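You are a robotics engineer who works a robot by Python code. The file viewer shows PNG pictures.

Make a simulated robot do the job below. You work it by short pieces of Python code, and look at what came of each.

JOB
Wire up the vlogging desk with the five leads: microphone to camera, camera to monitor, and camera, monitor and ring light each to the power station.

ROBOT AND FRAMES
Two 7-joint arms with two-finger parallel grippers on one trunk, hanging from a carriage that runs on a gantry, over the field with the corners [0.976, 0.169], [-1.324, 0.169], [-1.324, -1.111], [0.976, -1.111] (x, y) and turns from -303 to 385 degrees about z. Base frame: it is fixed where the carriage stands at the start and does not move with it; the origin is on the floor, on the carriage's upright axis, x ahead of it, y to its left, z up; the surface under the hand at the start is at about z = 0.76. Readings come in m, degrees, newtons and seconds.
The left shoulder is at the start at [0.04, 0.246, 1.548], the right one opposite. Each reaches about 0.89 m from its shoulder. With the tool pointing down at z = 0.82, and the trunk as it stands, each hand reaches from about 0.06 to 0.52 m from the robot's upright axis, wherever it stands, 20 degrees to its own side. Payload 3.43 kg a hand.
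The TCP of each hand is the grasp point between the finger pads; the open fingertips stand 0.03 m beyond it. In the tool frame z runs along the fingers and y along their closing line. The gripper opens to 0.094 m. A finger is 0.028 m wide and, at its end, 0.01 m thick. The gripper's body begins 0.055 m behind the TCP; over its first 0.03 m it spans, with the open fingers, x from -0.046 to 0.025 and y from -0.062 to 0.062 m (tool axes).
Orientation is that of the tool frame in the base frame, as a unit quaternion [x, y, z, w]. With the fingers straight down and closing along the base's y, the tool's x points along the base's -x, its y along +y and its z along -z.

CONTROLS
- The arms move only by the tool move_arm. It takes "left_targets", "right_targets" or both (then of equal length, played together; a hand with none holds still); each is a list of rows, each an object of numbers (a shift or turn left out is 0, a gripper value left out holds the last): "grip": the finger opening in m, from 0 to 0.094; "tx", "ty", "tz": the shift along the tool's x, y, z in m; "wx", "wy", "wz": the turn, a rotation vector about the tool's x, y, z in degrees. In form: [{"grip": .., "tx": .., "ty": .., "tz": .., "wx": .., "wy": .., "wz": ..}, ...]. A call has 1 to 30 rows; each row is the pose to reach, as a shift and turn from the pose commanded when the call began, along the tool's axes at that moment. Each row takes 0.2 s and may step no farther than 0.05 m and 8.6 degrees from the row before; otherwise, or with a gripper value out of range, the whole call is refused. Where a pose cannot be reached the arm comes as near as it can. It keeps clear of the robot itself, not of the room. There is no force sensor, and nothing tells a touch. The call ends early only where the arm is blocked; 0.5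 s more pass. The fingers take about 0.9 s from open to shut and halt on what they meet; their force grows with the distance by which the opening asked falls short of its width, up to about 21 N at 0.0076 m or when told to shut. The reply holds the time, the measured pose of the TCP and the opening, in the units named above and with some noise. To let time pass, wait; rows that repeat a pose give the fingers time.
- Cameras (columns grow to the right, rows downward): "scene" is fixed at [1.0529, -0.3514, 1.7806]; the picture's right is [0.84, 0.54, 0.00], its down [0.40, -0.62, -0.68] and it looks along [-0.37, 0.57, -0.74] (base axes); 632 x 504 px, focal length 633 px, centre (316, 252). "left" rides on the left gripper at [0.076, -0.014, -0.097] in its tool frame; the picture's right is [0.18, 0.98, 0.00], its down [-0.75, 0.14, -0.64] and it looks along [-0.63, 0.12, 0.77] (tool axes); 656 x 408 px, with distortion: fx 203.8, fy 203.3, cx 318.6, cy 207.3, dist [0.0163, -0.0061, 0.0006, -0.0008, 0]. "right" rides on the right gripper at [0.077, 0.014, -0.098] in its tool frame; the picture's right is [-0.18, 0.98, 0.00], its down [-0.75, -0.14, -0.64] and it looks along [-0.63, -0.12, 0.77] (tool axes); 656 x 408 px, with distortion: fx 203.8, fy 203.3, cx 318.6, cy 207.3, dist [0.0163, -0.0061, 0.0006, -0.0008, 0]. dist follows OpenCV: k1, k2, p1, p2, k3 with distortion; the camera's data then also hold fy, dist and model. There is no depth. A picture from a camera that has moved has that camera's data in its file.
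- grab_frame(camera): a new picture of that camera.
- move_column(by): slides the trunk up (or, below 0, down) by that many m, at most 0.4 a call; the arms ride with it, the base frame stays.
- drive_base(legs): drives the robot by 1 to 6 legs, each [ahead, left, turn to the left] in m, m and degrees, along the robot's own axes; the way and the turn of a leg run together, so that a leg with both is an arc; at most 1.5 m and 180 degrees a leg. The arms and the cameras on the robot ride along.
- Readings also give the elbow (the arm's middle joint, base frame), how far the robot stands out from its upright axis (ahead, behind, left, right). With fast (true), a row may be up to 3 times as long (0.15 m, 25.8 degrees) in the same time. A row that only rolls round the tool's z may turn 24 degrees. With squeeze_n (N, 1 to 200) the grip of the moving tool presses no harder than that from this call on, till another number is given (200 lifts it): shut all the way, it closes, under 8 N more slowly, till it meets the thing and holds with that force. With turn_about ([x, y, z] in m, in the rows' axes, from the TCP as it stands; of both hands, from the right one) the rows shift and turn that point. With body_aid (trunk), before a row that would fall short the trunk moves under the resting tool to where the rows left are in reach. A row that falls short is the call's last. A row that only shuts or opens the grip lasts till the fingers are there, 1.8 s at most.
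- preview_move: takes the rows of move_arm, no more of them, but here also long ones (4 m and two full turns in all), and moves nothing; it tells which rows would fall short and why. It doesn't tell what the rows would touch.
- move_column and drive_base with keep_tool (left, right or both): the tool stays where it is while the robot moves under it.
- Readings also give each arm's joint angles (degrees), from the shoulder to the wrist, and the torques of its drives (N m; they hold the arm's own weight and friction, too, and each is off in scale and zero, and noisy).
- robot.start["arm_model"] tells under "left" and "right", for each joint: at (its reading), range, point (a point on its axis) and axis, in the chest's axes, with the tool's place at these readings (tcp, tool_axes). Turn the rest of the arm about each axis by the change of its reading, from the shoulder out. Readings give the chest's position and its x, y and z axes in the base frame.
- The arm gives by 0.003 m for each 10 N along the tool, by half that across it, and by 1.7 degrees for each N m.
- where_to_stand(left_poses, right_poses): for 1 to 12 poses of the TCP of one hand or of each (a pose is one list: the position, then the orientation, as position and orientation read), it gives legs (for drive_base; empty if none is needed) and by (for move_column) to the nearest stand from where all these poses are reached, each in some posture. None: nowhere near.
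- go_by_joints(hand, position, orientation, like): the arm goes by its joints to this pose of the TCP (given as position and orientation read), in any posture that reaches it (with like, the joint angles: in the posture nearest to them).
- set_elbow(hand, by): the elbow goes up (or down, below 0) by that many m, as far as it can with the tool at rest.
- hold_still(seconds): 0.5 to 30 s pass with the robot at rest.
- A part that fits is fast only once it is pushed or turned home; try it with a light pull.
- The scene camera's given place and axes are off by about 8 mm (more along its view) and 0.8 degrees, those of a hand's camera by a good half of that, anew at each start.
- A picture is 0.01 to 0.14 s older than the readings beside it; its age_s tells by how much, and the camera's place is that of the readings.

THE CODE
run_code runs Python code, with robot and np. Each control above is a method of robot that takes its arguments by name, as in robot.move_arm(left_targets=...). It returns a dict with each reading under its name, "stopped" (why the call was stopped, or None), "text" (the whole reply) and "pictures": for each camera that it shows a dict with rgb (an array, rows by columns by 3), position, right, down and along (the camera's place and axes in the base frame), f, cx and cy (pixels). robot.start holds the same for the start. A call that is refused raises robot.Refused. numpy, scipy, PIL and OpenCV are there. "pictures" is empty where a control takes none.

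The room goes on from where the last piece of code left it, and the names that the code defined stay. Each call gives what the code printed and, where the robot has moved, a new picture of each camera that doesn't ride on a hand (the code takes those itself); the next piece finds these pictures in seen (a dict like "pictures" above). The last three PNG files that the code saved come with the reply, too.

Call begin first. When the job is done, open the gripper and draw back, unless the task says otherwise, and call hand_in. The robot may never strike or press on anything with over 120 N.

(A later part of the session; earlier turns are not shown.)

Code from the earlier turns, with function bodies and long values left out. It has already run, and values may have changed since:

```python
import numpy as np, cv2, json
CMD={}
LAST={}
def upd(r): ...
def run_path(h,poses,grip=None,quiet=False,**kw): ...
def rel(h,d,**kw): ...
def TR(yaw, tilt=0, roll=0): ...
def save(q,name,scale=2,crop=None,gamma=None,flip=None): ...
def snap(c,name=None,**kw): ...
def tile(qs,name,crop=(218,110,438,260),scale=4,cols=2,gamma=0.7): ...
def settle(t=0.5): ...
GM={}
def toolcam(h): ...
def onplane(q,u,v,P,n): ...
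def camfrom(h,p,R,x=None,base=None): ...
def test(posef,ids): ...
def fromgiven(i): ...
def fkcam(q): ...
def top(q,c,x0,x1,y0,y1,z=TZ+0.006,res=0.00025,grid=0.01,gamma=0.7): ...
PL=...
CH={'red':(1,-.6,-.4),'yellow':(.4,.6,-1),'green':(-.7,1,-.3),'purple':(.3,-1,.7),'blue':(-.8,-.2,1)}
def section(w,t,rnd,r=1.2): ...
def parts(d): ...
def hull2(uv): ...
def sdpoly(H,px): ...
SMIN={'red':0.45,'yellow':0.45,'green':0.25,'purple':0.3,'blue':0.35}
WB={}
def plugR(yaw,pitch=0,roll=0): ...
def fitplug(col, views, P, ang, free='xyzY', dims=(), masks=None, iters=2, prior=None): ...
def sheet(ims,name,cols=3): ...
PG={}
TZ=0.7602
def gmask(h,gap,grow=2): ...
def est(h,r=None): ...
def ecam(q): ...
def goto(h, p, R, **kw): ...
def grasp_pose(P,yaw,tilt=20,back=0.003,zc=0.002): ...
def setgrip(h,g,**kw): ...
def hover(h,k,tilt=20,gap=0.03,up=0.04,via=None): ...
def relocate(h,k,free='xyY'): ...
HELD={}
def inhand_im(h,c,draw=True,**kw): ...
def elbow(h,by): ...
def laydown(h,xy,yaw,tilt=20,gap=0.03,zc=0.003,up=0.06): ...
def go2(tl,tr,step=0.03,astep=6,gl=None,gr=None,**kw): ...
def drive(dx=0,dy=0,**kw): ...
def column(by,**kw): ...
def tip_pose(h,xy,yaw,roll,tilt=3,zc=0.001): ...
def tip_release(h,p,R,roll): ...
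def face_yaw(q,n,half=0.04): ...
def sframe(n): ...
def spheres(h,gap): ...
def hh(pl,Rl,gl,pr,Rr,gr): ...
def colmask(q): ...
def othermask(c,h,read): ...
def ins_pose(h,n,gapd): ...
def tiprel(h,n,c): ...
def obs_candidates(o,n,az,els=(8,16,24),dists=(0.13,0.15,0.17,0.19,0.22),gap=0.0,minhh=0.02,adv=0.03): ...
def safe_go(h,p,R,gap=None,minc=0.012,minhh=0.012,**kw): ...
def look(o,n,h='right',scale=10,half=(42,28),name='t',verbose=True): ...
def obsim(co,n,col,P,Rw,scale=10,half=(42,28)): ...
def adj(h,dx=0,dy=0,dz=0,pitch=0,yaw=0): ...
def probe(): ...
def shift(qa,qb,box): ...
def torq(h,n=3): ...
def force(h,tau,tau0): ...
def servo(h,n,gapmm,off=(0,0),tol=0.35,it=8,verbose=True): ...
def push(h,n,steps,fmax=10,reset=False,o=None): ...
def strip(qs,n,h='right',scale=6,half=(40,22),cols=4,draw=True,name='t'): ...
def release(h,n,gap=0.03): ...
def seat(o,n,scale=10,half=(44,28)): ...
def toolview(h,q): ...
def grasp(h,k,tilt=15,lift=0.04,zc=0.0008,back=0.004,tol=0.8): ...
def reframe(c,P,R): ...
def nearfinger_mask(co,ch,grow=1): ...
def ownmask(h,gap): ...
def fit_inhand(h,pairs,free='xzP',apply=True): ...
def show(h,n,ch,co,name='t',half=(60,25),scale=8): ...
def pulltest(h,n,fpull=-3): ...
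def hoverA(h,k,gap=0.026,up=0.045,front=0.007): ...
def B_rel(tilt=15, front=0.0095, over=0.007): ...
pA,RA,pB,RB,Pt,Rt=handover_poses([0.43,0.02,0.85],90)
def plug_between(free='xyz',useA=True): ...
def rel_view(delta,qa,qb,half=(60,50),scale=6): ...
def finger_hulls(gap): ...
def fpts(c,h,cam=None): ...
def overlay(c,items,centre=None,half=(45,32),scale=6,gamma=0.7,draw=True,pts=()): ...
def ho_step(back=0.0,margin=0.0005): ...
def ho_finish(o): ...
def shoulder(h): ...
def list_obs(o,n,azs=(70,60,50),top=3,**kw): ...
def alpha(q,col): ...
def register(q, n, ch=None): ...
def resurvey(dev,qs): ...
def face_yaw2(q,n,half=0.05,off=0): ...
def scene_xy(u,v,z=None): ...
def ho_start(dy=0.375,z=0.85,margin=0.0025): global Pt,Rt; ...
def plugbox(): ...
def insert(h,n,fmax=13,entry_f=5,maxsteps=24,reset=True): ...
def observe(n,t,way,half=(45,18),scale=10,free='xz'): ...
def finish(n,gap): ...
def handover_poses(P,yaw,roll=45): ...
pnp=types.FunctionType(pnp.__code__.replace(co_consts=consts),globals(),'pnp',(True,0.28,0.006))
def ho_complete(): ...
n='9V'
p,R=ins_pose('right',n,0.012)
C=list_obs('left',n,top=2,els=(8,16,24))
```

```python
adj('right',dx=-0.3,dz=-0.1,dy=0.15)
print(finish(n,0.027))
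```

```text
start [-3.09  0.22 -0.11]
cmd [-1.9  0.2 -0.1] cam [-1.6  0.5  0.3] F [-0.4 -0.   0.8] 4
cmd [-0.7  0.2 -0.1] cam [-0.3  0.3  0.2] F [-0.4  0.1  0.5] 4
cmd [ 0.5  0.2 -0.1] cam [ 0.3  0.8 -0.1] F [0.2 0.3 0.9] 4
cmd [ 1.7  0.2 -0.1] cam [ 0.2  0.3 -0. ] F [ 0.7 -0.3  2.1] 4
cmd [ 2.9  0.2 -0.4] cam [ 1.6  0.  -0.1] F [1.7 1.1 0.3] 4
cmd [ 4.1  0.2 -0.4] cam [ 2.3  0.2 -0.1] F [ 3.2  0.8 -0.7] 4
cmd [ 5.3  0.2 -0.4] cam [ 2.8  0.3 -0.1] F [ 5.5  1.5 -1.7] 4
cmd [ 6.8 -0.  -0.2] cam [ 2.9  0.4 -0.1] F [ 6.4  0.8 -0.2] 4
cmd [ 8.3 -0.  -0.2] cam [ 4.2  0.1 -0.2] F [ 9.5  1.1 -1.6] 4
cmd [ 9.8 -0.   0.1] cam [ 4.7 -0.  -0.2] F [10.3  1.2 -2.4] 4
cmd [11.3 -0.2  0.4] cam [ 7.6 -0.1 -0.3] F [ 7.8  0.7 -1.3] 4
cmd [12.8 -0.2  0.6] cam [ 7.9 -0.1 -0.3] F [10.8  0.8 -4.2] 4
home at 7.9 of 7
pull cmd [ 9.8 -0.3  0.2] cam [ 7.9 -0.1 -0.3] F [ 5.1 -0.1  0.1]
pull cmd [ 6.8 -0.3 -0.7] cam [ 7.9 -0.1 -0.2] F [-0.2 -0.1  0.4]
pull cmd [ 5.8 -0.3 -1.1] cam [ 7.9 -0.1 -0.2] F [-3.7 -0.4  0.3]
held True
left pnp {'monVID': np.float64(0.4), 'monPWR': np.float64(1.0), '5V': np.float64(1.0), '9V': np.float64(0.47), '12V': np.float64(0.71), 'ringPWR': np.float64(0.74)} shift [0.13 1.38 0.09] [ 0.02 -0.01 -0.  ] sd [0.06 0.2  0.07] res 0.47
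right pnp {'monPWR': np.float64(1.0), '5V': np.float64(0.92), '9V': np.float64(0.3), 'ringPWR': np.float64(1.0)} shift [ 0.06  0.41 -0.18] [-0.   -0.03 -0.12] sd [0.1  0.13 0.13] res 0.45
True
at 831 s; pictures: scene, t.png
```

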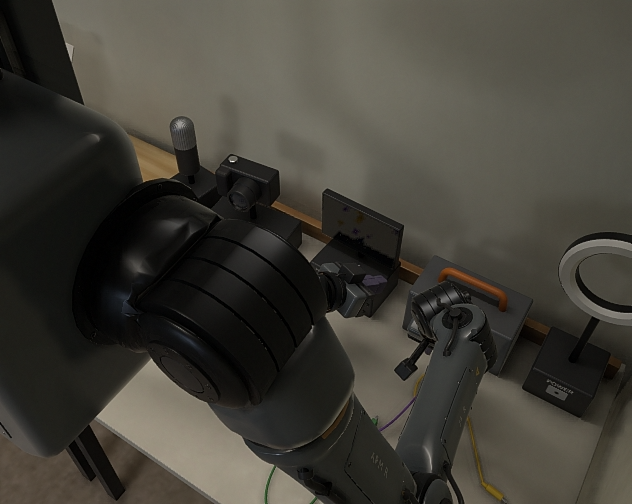

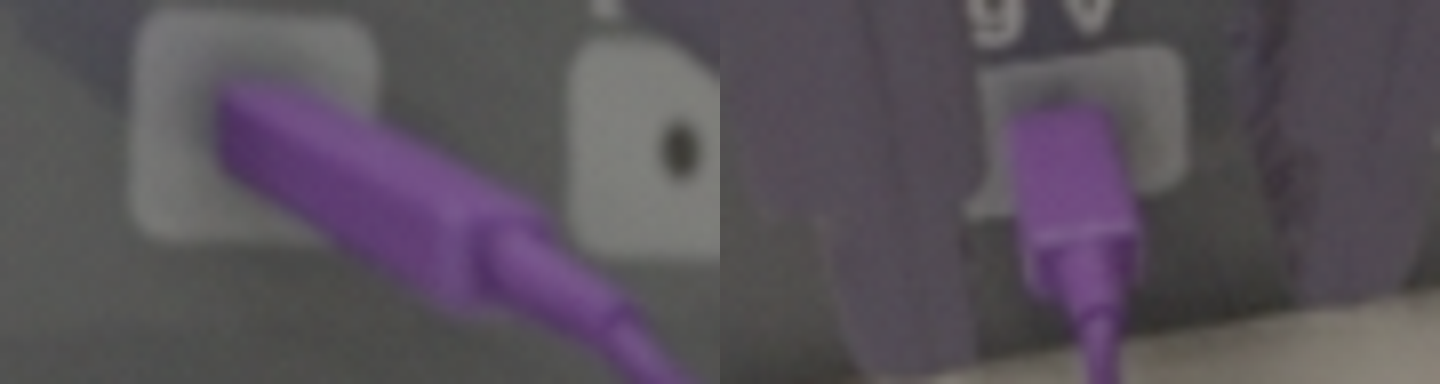

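```python
safe_go('left',[0.66,0.2,0.94],TR(65,45),quiet=True); safe_go('left',[0.52,0.14,0.95],TR(80,25))
safe_go('right',[0.85,0.22,0.92],TR(90,15),gap=0.094,quiet=True)
safe_go('right',[0.81,0.14,0.92],TR(90,8)); settle(); print(LAST['stands out'])
c=pnp(snap('right')); save(top(c,c,0.62,1.02,0.04,0.34,z=TZ+0.005,res=0.0003,grid=0.02),'t',1)
```

```text
left at [0.5199 0.1409 0.9529] err mm [-0.1  0.9  2.9] ang 0.28 gap 0.0 J [-3.0, 32.0, -48.6, 121.9, -1.5, -77.0, 48.1]
right at [0.8098 0.1383 0.9208] err mm [-0.2 -1.7  0.8] ang 0.43 gap 0.094 J [-14.3, -3.9, 6.2, 113.2, -68.4, -91.8, 61.5]
[0.37, 0.094, 0.486, 0.313]
right pnp {'monPWR': np.float64(0.5), '5V': np.float64(1.0), '12V': np.float64(0.46)} shift [ 0.44 -1.23  0.32] [-0.02  0.01 -0.06] sd [0.47 0.59 0.52] res 0.12
at 837 s; pictures: scene, t.png
```

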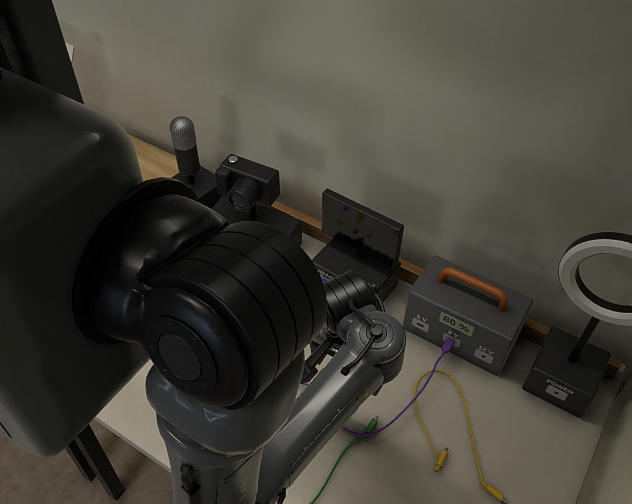

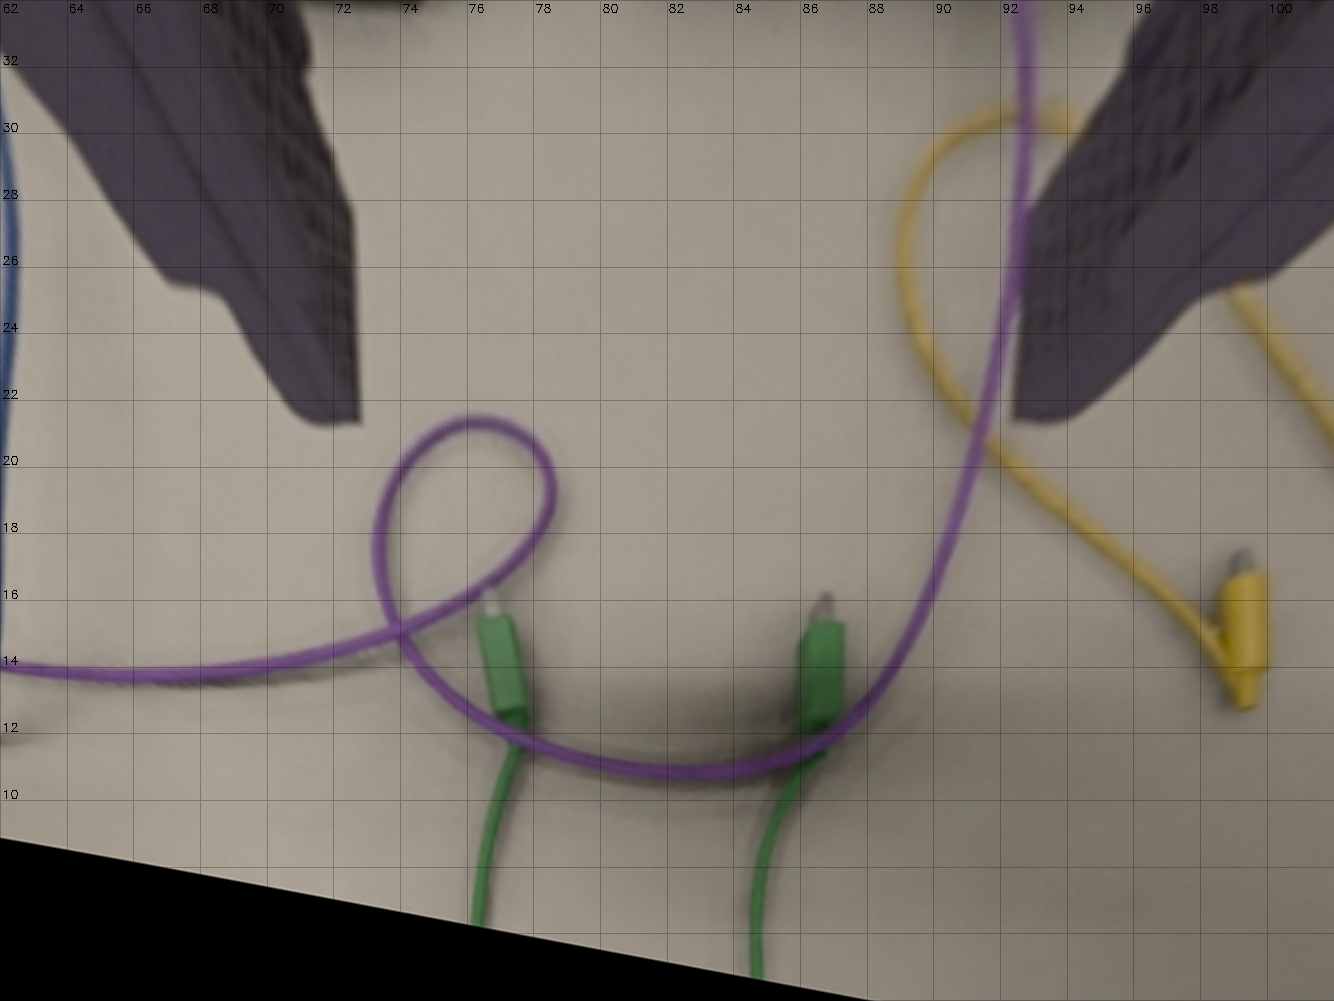

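```python
PL['green'].update(t=10,w=16.3)
PG['g1']=('green',np.array([0.7675,0.1525,TZ+0.0081]),np.array([99.,0,90])); PG['g2']=('green',np.array([0.865,0.151,TZ+0.0081]),np.array([88.,0,90]))
ims=[relocate('right','g1'),relocate('right','g2')]
safe_go('right',[0.92,0.14,0.92],TR(90,25),gap=0.03); print(LAST['stands out'])
assert LAST['stands out'][3]<0.46
drive(0.08,0.0)
safe_go('left',[0.72,0.15,0.88],TR(95,10),gap=0.024)
ims.append(hoverA('left','g1',gap=0.022)); sheet(ims,'t')
```

```text
g1 [0.7684 0.1517 0.7683] [101.7   0.   90. ] moved [ 0.9 -0.8  0. ] e 0.145 J [-14.2, -4.1, 6.3, 113.1, -68.4, -91.9, 61.3]
g2 [0.8651 0.152  0.7683] [86.7  0.  90. ] moved [0.1 1.  0. ] e 0.212 J [-14.2, -4.1, 6.3, 113.1, -68.4, -91.9, 61.3]
right at [0.9213 0.1395 0.92  ] err mm [ 1.3 -0.5  0. ] ang 0.25 gap 0.0299 J [-28.1, 35.4, -4.0, 120.1, -32.0, -56.9, 59.6]
[0.362, 0.134, 0.486, 0.519]
Traceback (most recent call last):
  File "code107", line 6, in <module>
    assert LAST['stands out'][3]<0.46
           ^^^^^^^^^^^^^^^^^^^^^^^^^^
AssertionError
at 838 s; pictures: scene
```

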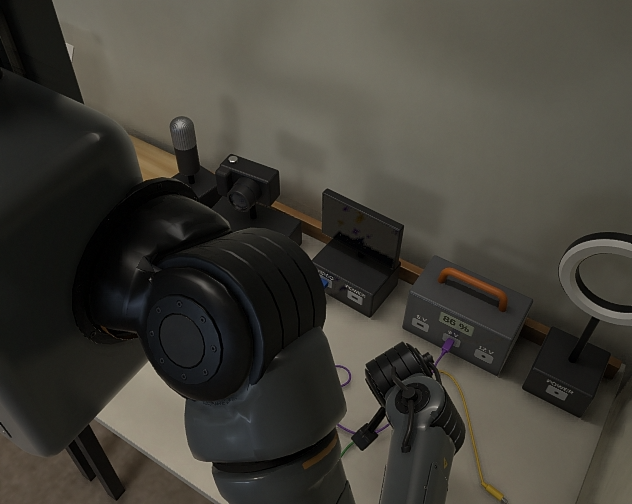

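```python
def reach_x(): return LAST['robot x, y, heading'][0]+LAST['stands out'][3]
_run_path=run_path
def run_path(h,poses,grip=None,quiet=False,**kw):
    if h=='left' or LAST['robot x, y, heading'][0]<0.5 or len(poses)<=2: return _run_path(h,poses,grip,quiet,**kw)
    for i in range(0,len(poses),2):
        r=_run_path(h,poses[i:i+2],grip,quiet or i+2<len(poses),**kw)
        if LAST['right_elbow'][0]+0.075>1.14:
            keep=dict(CMD); r=upd(robot.set_elbow(hand='right',by=-0.04)); print('tuck elbow',LAST['right_elbow'],round(reach_x(),3)); CMD.update(keep)
            if LAST['right_elbow'][0]+0.075>1.15: raise RuntimeError('elbow near wall')
    return r
elbow('right',-0.08); print(reach_x())
assert LAST['stands out'][3]<0.45
drive(0.08,0.0)
safe_go('left',[0.72,0.15,0.88],TR(95,10),gap=0.024)
ims.append(hoverA('left','g1',gap=0.022)); sheet(ims,'t')
```

```text
right elbow [0.8382, -0.2857, 1.1128] [-28.0, -5.9, 18.3, 120.4, -26.9, -65.7, 9.2] [0.362, 0.165, 0.486, 0.359] None
0.9755
drive None [0.6975, -0.1952, 90.1] [0.599  0.1396 0.9514] [1.0016 0.138  0.9198] [0.362, 0.165, 0.486, 0.36]
left at [0.7222 0.1497 0.8827] err mm [ 2.2 -0.3  2.7] ang 0.26 gap 0.0238 J [5.9, 6.4, -54.2, 93.4, 4.6, -86.7, 54.8]
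g1 [0.7694 0.1521 0.7683] [101.2   0.   90. ] moved [1.1 0.3 0. ] e 0.224 J [7.2, -7.8, -45.1, 73.2, 3.8, -84.0, 53.4]
at 846 s; pictures: scene, t.png
```

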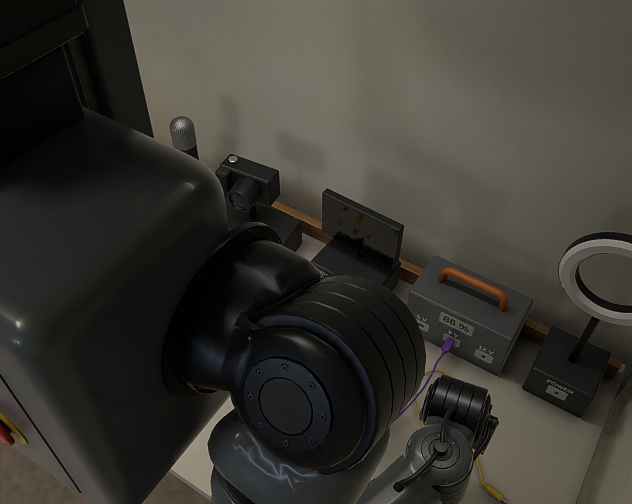

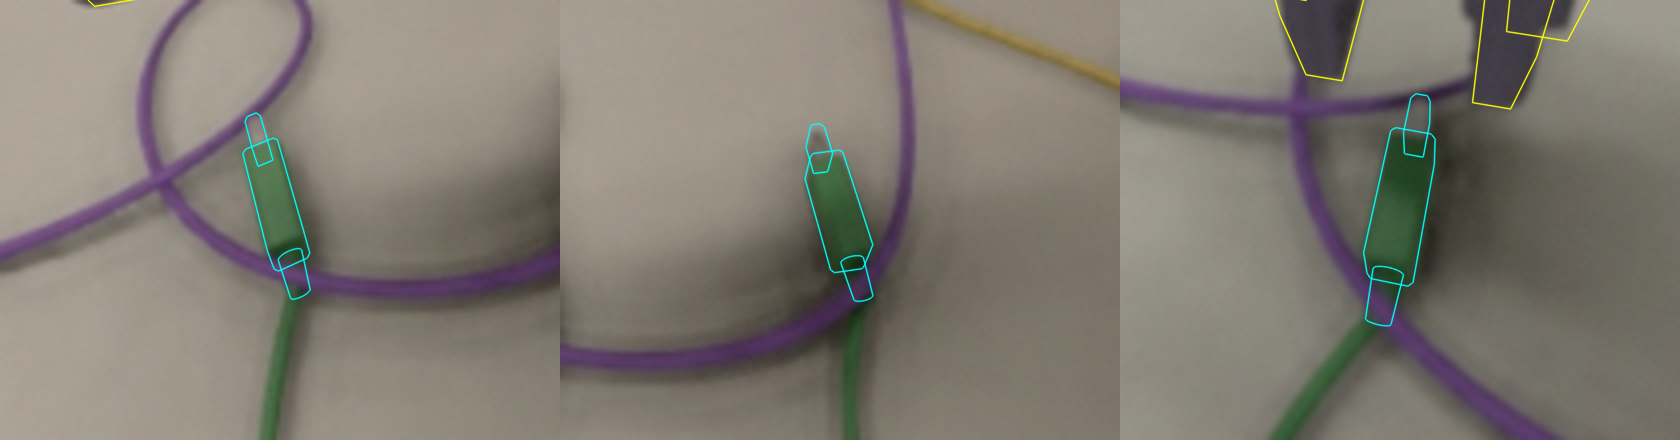

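```python
_fitplug=fitplug
def fitplug(col,views,P,ang,free='xyzY',dims=(),masks=None,**kw):
    ms=[]
    for j,c in enumerate(views):
        a=c['rgb'].astype(np.float32)/np.array(WB[c['cam']],np.float32); S_={k:(a@np.array(CH[k],np.float32))/(a.mean(2)+15) for k in CH}
        m=np.zeros(a.shape[:2],bool)
        for k in CH:
            if k!=col: m|=(S_[k]>SMIN[k]+0.05)&(S_[k]>S_[col]+0.3)
        m=cv2.dilate(m.astype(np.uint8),np.ones((5,5),np.uint8))>0
        ms.append(m|(masks[j] if masks else GM[c['cam']]))
    return _fitplug(col,views,P,ang,free,dims,ms,**kw)
relocate('left','g1')
ims=grasp('left','g1',tilt=0,zc=0.006,back=0.007-0.028,lift=0.008,tol=1.2)
assert LAST['left_finger_gap']>0.007
rel('left',[-0.008,0.04,0.008],step=0.012,quiet=True); rel('left',[-0.02,0.04,0.015],step=0.015,quiet=True); settle()
sheet(ims,'u'); snap('left','left',gamma=0.8,scale=1.4)
```

```text
g1 [0.7699 0.1513 0.7683] [99.  0. 90.] moved [ 0.5 -0.8  0. ] e 0.126 J [7.2, -7.8, -45.1, 73.2, 3.8, -84.0, 53.4]
grasp err (along, side, up) [ 0.4 -0.4  1.5] plates 1
grasp err (along, side, up) [ 0.8 -0.6 -0.3] plates 1
gap 0.0101 0.0101 plug in tool [ 7.8  0.  27.6]
at 856 s; pictures: scene, u.png, left.png
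```

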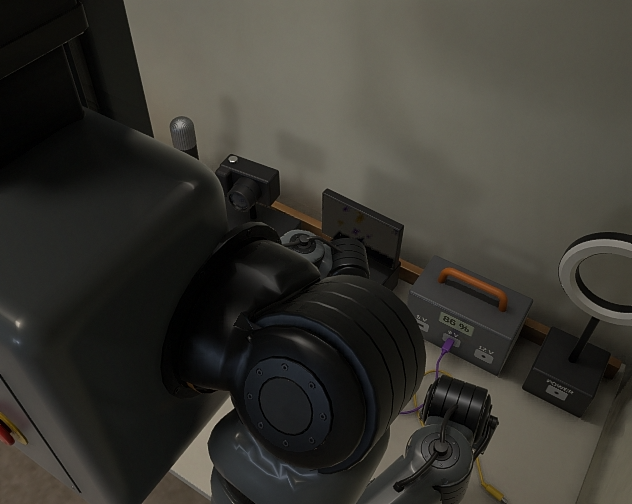

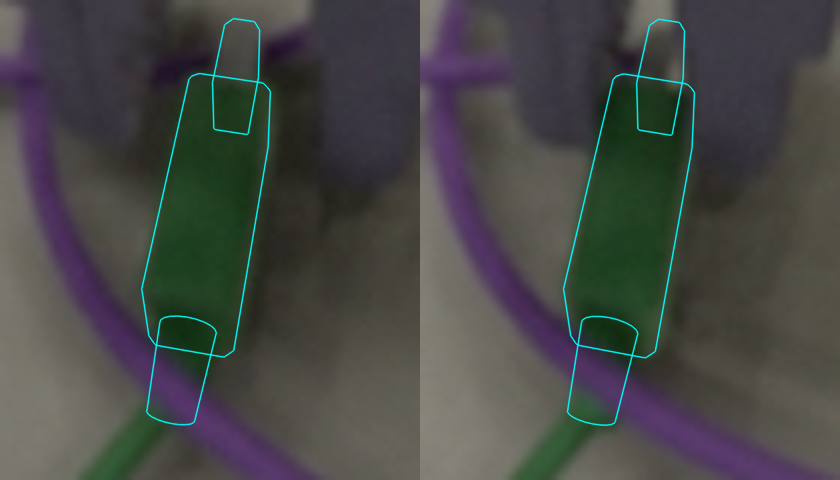

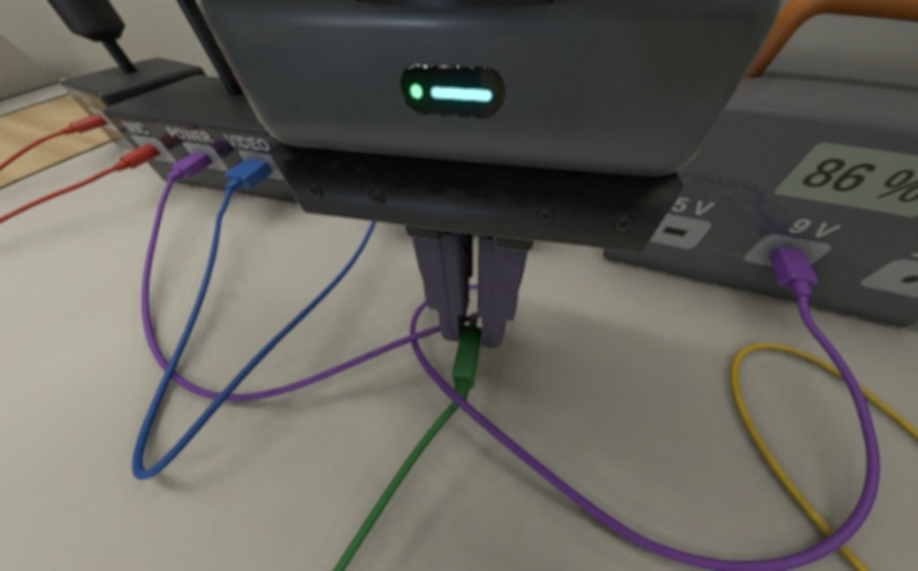

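```python
safe_go('left',[0.73,0.235,0.92],TR(95,50),step=0.02); settle(1.0)
a=snap('left'); b=snap('right'); tile([a,b],'t',crop=(0,0,656,300),scale=1,cols=1); save(a,'left',1.4,gamma=0.8)
```

```text
left at [0.731  0.2344 0.9207] err mm [ 1.  -0.6  0.7] ang 0.13 gap 0.0101 J [49.3, 9.9, -114.7, 88.7, 25.2, -82.6, 92.9]
at 859 s; pictures: scene, t.png, left.png
```

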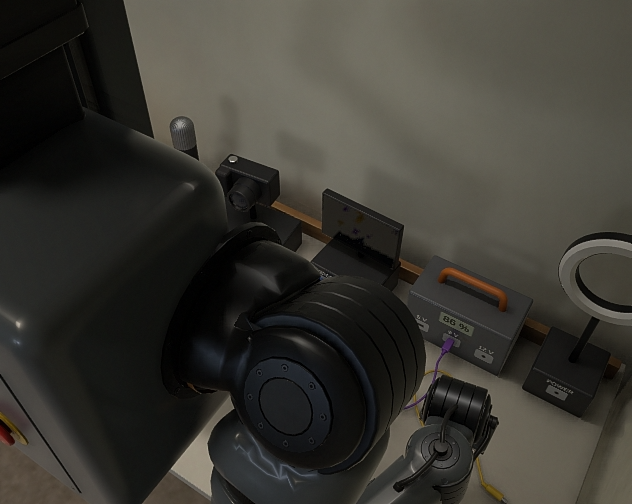

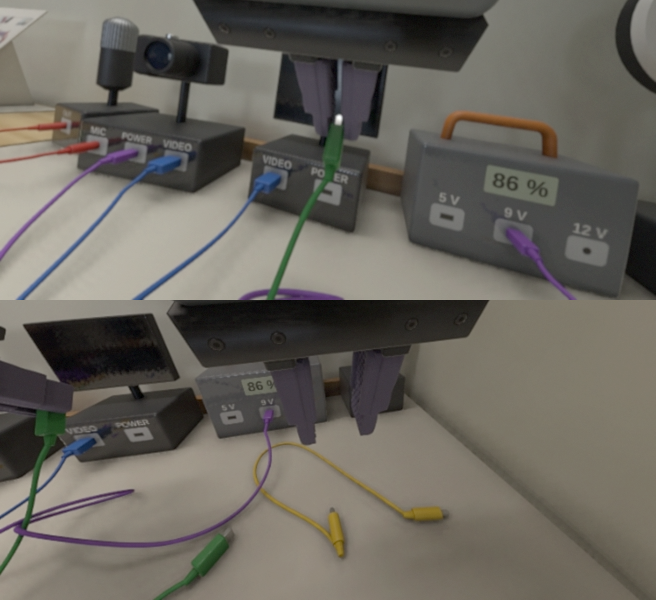

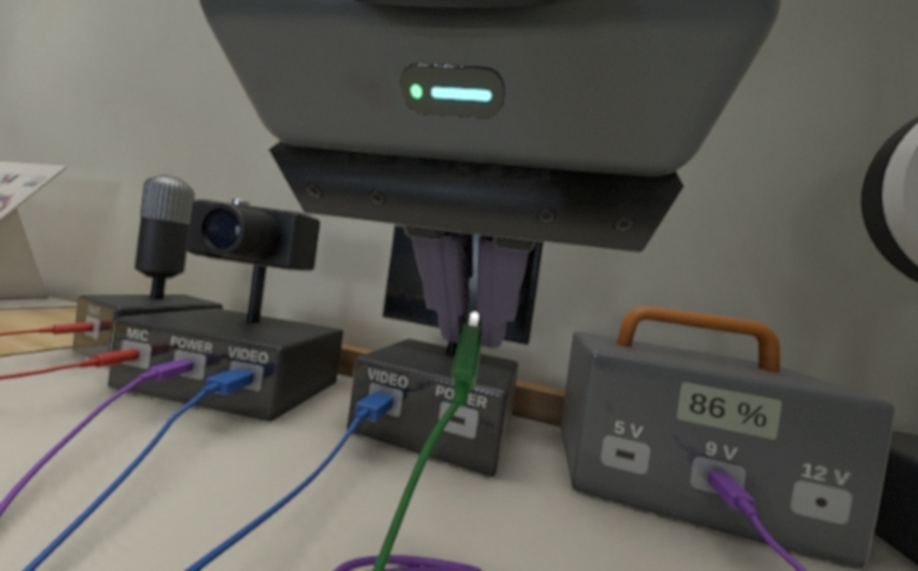

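```python
def ho_start(P,margin=0.0025):
    global Pt,Rt
    w=PL[HELD['left']['col']]['w']/1000
    pA,RA,pB,RB,Pt,Rt=handover_poses(P,90)
    safe_go('left',pA,RA); settle()
    pre=pB-RB.apply([0,0,0.035])
    safe_go('right',pre+[0.08,0,0.04],TR(90,15,25),gap=w+0.014,quiet=True); print(reach_x())
    safe_go('right',pre,RB,minhh=0.005); settle(); print(reach_x())
    return ho_step(back=0.014,margin=margin)
drive(-0.07,0.02)
safe_go('left',[0.66,0.22,0.90],TR(90,15,-10)); elbow('left',-0.08)
o=ho_start([0.675,0.215,0.86]); sheet(o[4],'t')
```

```text
drive None [0.6227, -0.1757, 90.2] [0.6581 0.2541 0.9202] [0.9286 0.1574 0.9212] [0.463, 0.165, 0.35, 0.36]
left at [0.6602 0.2209 0.9002] err mm [0.2 0.9 0.2] ang 0.34 gap 0.0101 J [7.4, 5.8, -43.4, 92.7, -22.7, -75.3, 68.6]
left elbow [0.3922, -0.1011, 1.0859] [1.9, 1.4, -41.8, 93.6, 3.1, -76.3, 40.4] [0.426, 0.165, 0.318, 0.36] None
left at [0.6559 0.2221 0.8795] err mm [ 0.4 -0.7 -0. ] ang 0.61 gap 0.0101 J [12.4, 7.2, -24.9, 73.8, -66.2, -31.2, 87.2]
1.0017
right at [0.7109 0.17   0.8972] err mm [ 1.  -0.1  2.3] ang 0.28 gap 0.0299 J [-18.1, 6.6, -0.5, 102.3, -58.7, -33.4, 68.5]
0.9617
plug rel. to seat [  6.1   2.2 -12.2]
at 879 s; pictures: scene, t.png
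```

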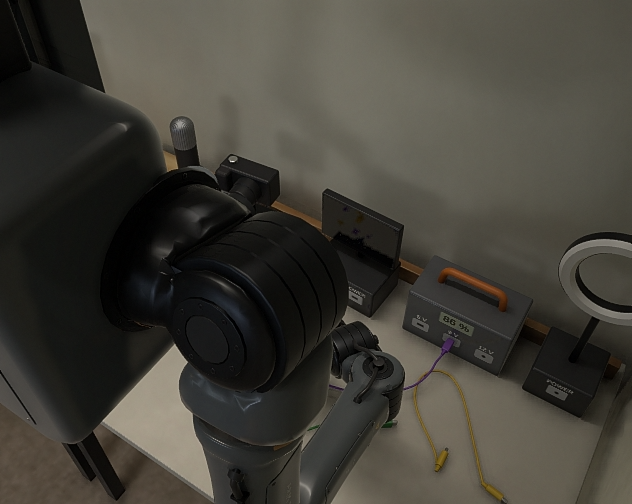

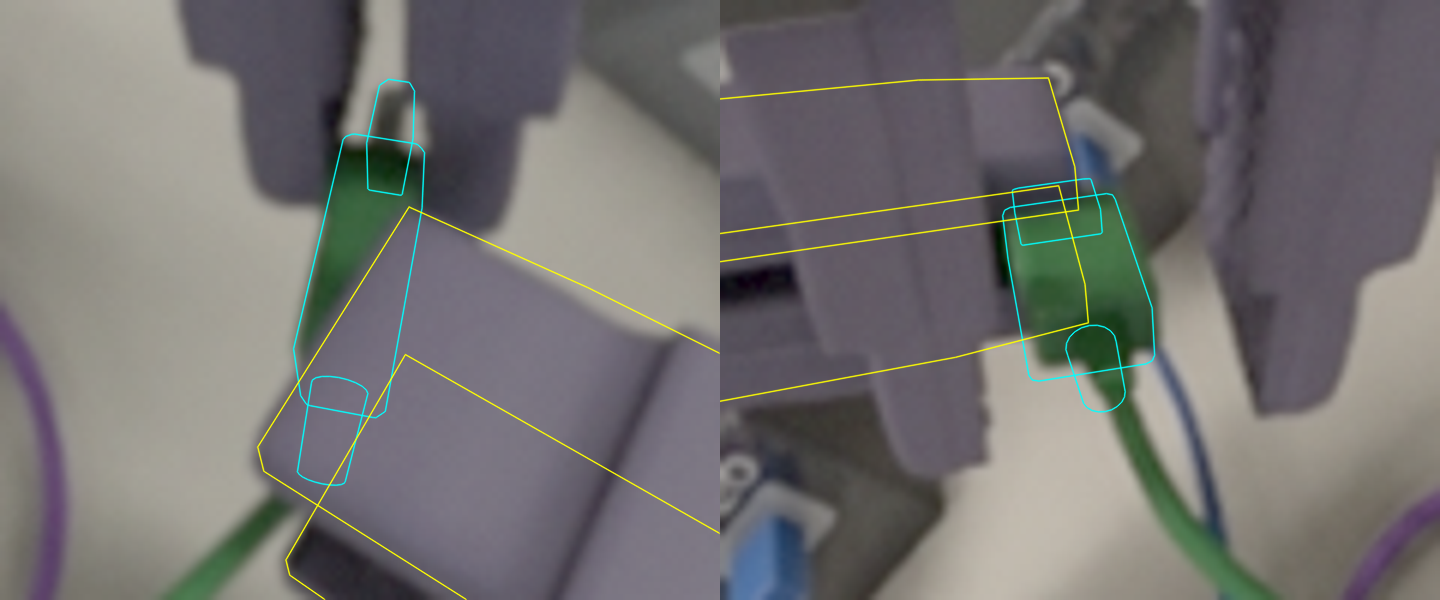

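```python
DELTA=np.array([-0.7,-1.3,-0.5])
ho_complete()
safe_go('left',[0.50,0.15,0.94],TR(70,30),gap=0.0,quiet=True)
safe_go('right',[0.72,0.21,0.87],TR(90,20),quiet=True)
n='monPWR'; p,R=ins_pose('right',n,0.012)
safe_go('right',p-sframe(n).apply([0.025,0,-0.008]),R); goto('right',p,R,step=0.015,quiet=True); settle()
C=list_obs('left',n,azs=(70,60,50,42),top=2,els=(16,24))
```

```text
plug rel. to seat [0.2 0.3 0.5]
right gap 0.0162
right gap 0.0162
right at [0.7079 0.2603 0.827 ] err mm [ 1.9 -0.9  1.3] ang 0.28 gap 0.0162 J [6.9, 13.6, -43.7, 84.7, 0.0, -66.7, 48.1]
0 az 60 [  1.02   16.      0.26  -22.7    40.      0.026   0.031] [0.6161 0.1821 0.8447] 0.58
1 az 60 [  1.016  16.      0.26  -22.7    30.      0.029   0.024] [0.6096 0.1848 0.8219] 0.58
2 az 50 [ 0.821 16.     0.26   7.3   40.     0.053  0.021] [0.6414 0.2148 0.8447] 0.57
3 az 42 [ 1.209 16.     0.26  75.3   60.     0.025  0.048] [0.5544 0.2921 0.8921] 0.53
4 az 42 [ 1.063 16.     0.26  65.3   60.     0.03   0.037] [0.5774 0.2865 0.8921] 0.53
at 895 s; pictures: scene, u.png
```

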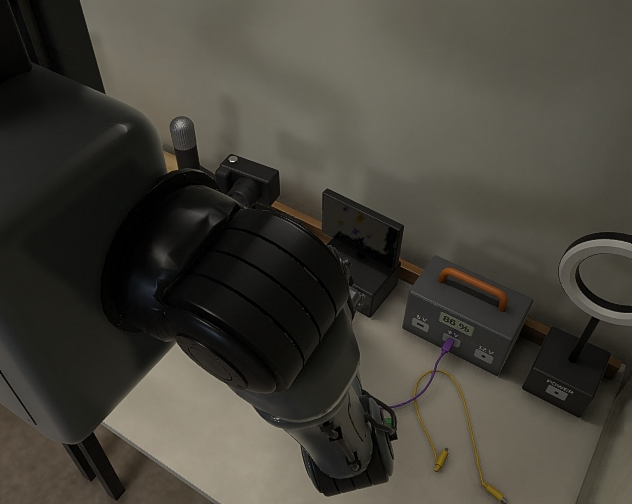

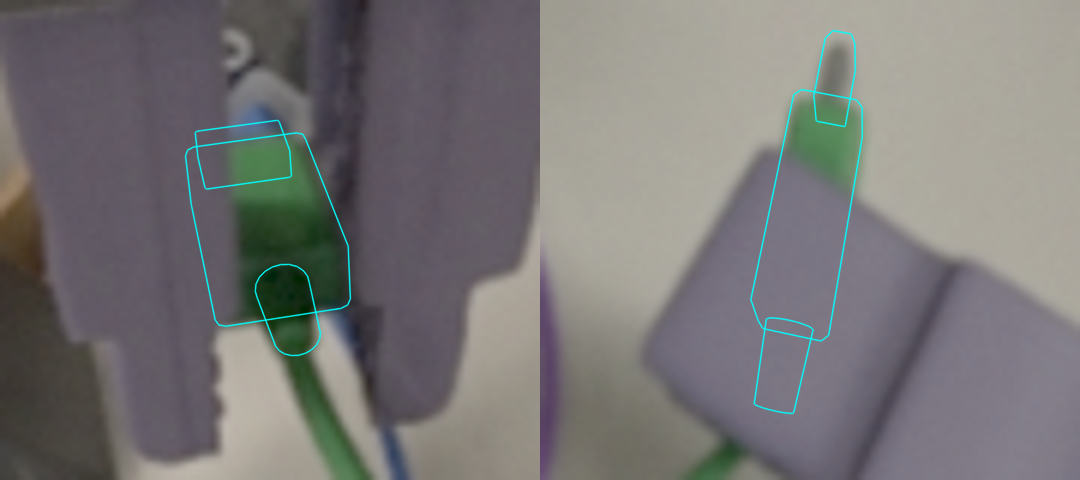

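```python
ch,co=observe(n,C[0],([0.56,0.15,0.90],TR(15,35)),half=(42,18),scale=12)
```

```text
left at [0.617  0.1807 0.8456] err mm [ 0.9 -1.4  0.9] ang 0.52 gap 0.0 J [33.3, 21.1, -65.9, 69.2, -61.7, -4.9, 1.1]
right pnp {'camVID': np.float64(0.29), 'monVID': np.float64(0.34), '5V': np.float64(0.83), '9V': np.float64(0.42), '12V': np.float64(0.92)} shift [ 0.99 -0.86 -0.58] [-0.    0.01  0.1 ] sd [0.19 0.09 0.13] res 0.28
register shift mm [ 0.56 -1.15 -0.21] rms/con 0.17 vis 0.92
(array([-10.9062,   1.0179,  -0.4302]), array([-0.0042, -0.1672,  0.1111]))
in-hand change mm [ 0.09  0.   -0.3 ] deg [0. 0. 0.] e 0.157
(array([-10.8147,   1.0185,  -0.7336]), array([-0.0042, -0.1672,  0.1111]))
at 900 s; pictures: scene, t.png
```

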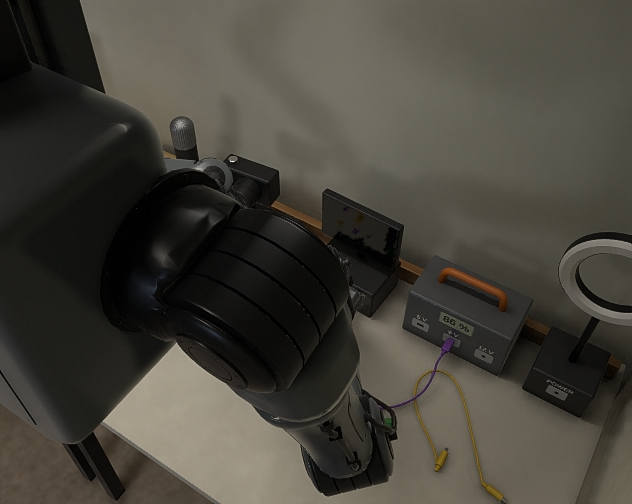

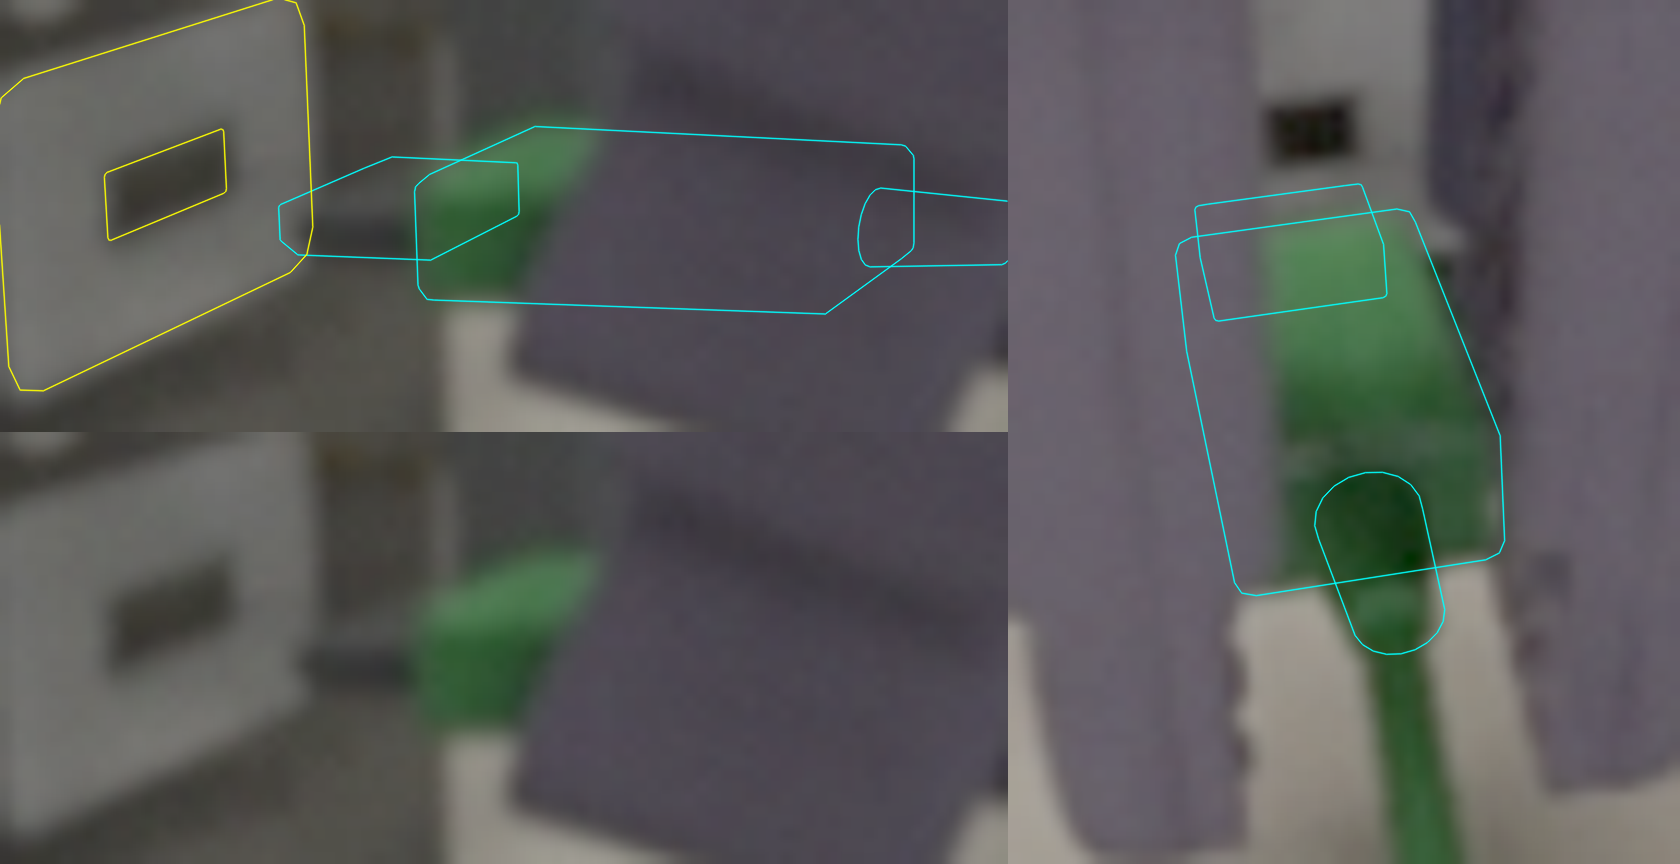

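```python
PL['green']['l']=9.3
adj('right',dy=0.2)
print(finish(n,0.031))
```

```text
start [-1.55  0.26  0.25]
cmd [-0.4  0.2  0.3] cam [-0.2 -0.   1.1] F [ 0.  -0.1 -0.1] 4
cmd [0.8 0.2 0.3] cam [0.4 0.3 0.7] F [ 0.  -0.1 -0.1] 4
cmd [2.  0.2 0.3] cam [1.4 0.3 0.2] F [ 0.6  0.6 -0.2] 4
cmd [3.2 0.2 0.3] cam [1.9 0.3 0.1] F [ 2.4 -0.1 -0.9] 4
cmd [4.4 0.2 0.3] cam [ 3.  -0.3  0.1] F [ 2.9 -0.1 -0.8] 4
cmd [5.9 0.2 0.3] cam [ 3.5 -0.2  0.1] F [ 4.   0.6 -1.6] 4
cmd [7.4 0.2 0.5] cam [ 4.7 -0.4  0.1] F [ 6.5  1.  -4.3] 4
cmd [8.9 0.2 1.1] cam [ 4.8 -0.4  0.1] F [ 7.5  0.9 -3.4] 4
cmd [10.4  0.2  1.6] cam [ 5.2 -0.4  0.2] F [ 8.1  1.2 -1.8] 4
cmd [11.9  0.1  1.9] cam [ 5.7 -0.4  0.1] F [10.   1.1 -2.7] 4
cmd [13.4  0.1  2.3] cam [ 6.1 -0.3  0.1] F [10.9  1.4 -1.3] 4
cmd [14.9 -0.1  2.5] cam [ 9.3 -0.3  0.1] F [8.3 0.6 0.2] 4
cmd [16.4 -0.1  2.5] cam [10.1 -0.4  0.1] F [10.9  0.4 -2.9] 4
cmd [17.9 -0.1  3. ] cam [10.2 -0.3  0.1] F [12.5  0.2 -1.4] 4
home at 10.2 of 9.3
pull cmd [14.9 -0.2  2.2] cam [10.2 -0.3  0.1] F [7.5 0.2 0.8]
pull cmd [11.9 -0.2  1.2] cam [10.2 -0.3  0.1] F [2.6 1.5 3.6]
pull cmd [ 9.8 -0.4  0.2] cam [10.1 -0.3  0.2] F [-0.8  1.9  0.3]
pull cmd [ 8.8 -0.6 -0.2] cam [10.1 -0.3  0.1] F [-1.4  1.8  0.8]
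pull cmd [ 7.8 -0.8 -0.6] cam [10.2 -0.3  0.2] F [-2.7  1.1  0.9]
pull cmd [ 6.8 -0.9 -1. ] cam [10.1 -0.3  0.2] F [-4.   0.2  1.5]
held True
left pnp {'monVID': np.float64(0.43), 'monPWR': np.float64(0.35), '5V': np.float64(0.52)} shift [ 0.51 -1.03  0.7 ] [ 0.02 -0.09  0.02] sd [0.45 0.53 0.43] res 0.19
right pnp {'camVID': np.float64(0.31), 'monVID': np.float64(0.28), '5V': np.float64(1.0), '9V': np.float64(0.35), '12V': np.float64(0.98)} shift [-0.05 -0.41  0.11] [-0.    0.02 -0.05] sd [0.15 0.15 0.17] res 0.37
True
at 939 s; pictures: scene, t.png
```

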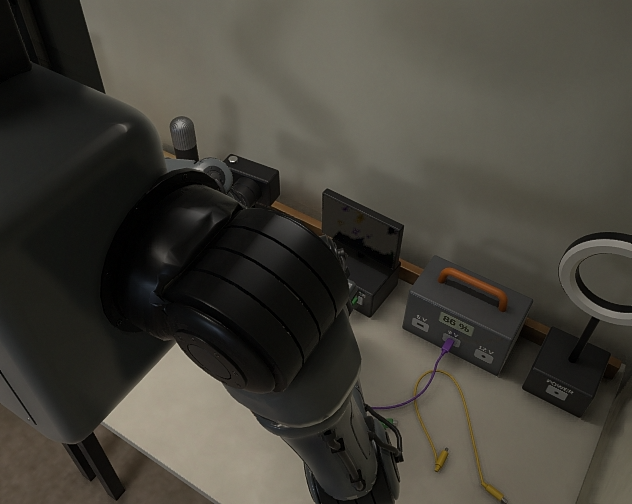

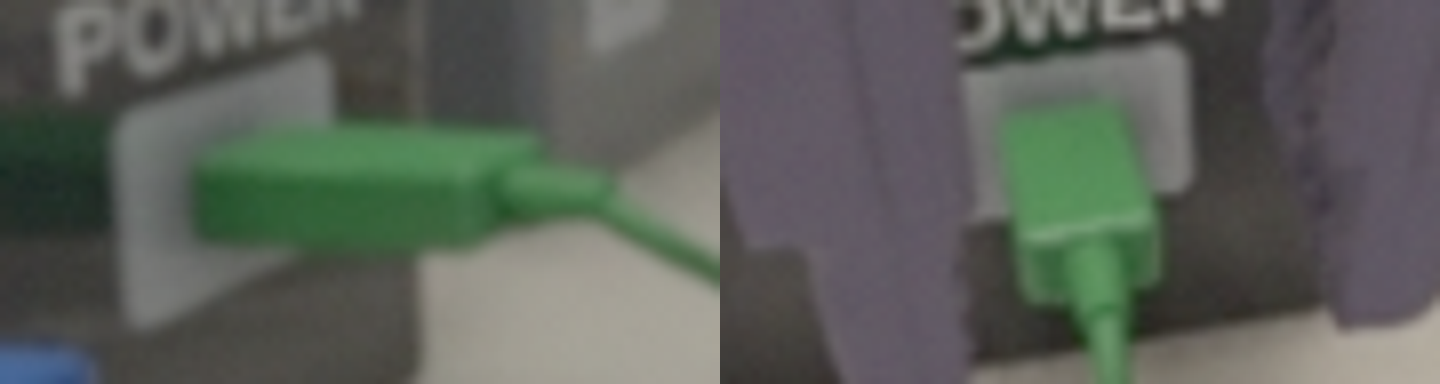

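```python
PL['green']['l']=10
safe_go('left',[0.54,0.14,0.92],TR(15,35),quiet=True); safe_go('left',[0.52,0.14,0.95],TR(80,25))
safe_go('right',[0.78,0.23,0.90],TR(90,18),gap=0.07,quiet=True)
safe_go('right',[0.86,0.17,0.88],TR(85,10)); settle(); print(reach_x())
c=pnp(snap('right')); save(top(c,c,0.70,1.02,0.06,0.30,z=TZ+0.005,res=0.0003,grid=0.02),'t',1)
```

```text
left at [0.5198 0.1404 0.9491] err mm [-0.2  0.4 -0.9] ang 0.56 gap 0.0 J [0.5, 37.2, -52.0, 123.8, -15.2, -76.2, 66.1]
right at [0.8619 0.1714 0.8809] err mm [1.9 1.4 0.9] ang 0.2 gap 0.07 J [-19.1, 6.0, -1.2, 110.1, -22.6, -80.1, 31.5]
0.9587000000000001
right pnp {'5V': np.float64(0.67), '12V': np.float64(0.4)} shift [ 0.18 -0.37  0.56] [ 0.02 -0.05 -0.  ] sd [0.46 0.71 0.56] res 0.1
at 947 s; pictures: scene, t.png
```

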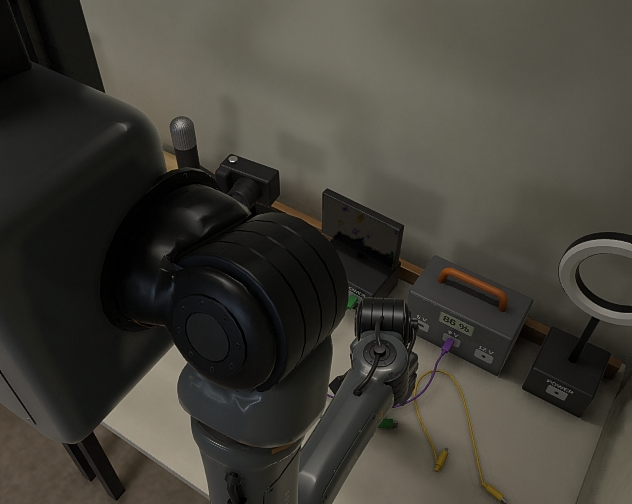

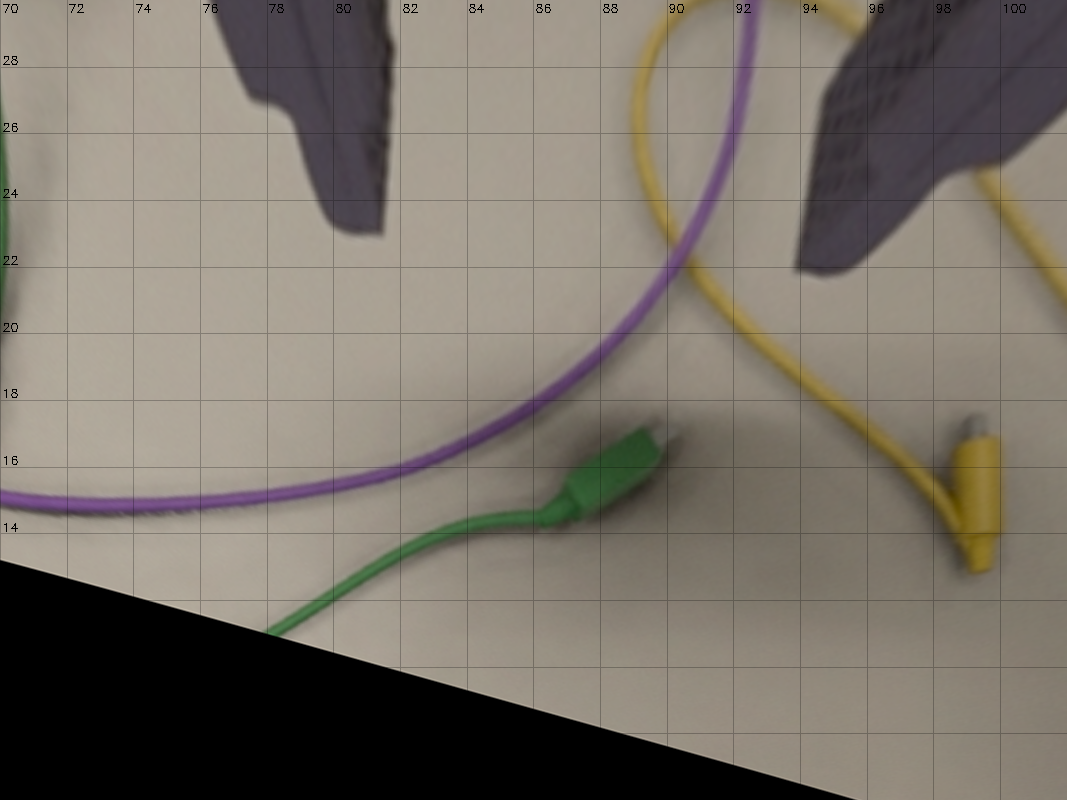

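```python
PG['g2']=('green',np.array([0.895,0.165,TZ+0.0081]),np.array([35.,0,90]))
relocate('right','g2')
safe_go('right',[0.88,0.16,0.86],TR(55,10),gap=0.026,quiet=True)
im=hover('right','g2',tilt=10,gap=0.024)
ims=grasp('right','g2',tilt=10,zc=0.003,back=0.002,lift=0.02,tol=1.5)
assert LAST['right_finger_gap']>0.007
safe_go('right',[0.82,0.08,0.83],TR(50,10),quiet=True)
laydown('right',(0.80,0.095),55,tilt=10,zc=0.0035,gap=0.026)
im2=relocate('right','g2'); sheet([im,im2],'t'); snap('right','right',gamma=0.8,scale=1.3)
```

```text
g2 [0.8929 0.1639 0.7683] [33.6  0.  90. ] moved [-2.1 -1.1  0. ] e 0.116 J [-19.1, 6.2, -1.4, 110.2, -22.5, -80.2, 31.6]
clear (np.float64(0.042200000000000015), 'table', 16)
g2 [0.8931 0.1644 0.7683] [33.5  0.  90. ] moved [0.2 0.5 0. ] e 0.111 J [-17.4, 13.7, -16.2, 102.8, 11.4, -79.5, 65.1]
grasp err (along, side, up) [-1.3  0.7  0.5] plates 2
grasp err (along, side, up) [ 0.2  0.6 -0.7] plates 1
gap 0.0101 0.0101 plug in tool [-16.    0.   29.3]
g2 [0.8195 0.0512 0.7683] [-62.6   0.   90.1] moved [ 19.9 -41.2   0. ] e 0.238 J [-17.4, 27.0, -41.7, 113.1, 16.2, -80.9, 67.0]
at 968 s; pictures: scene, t.png, right.png
```

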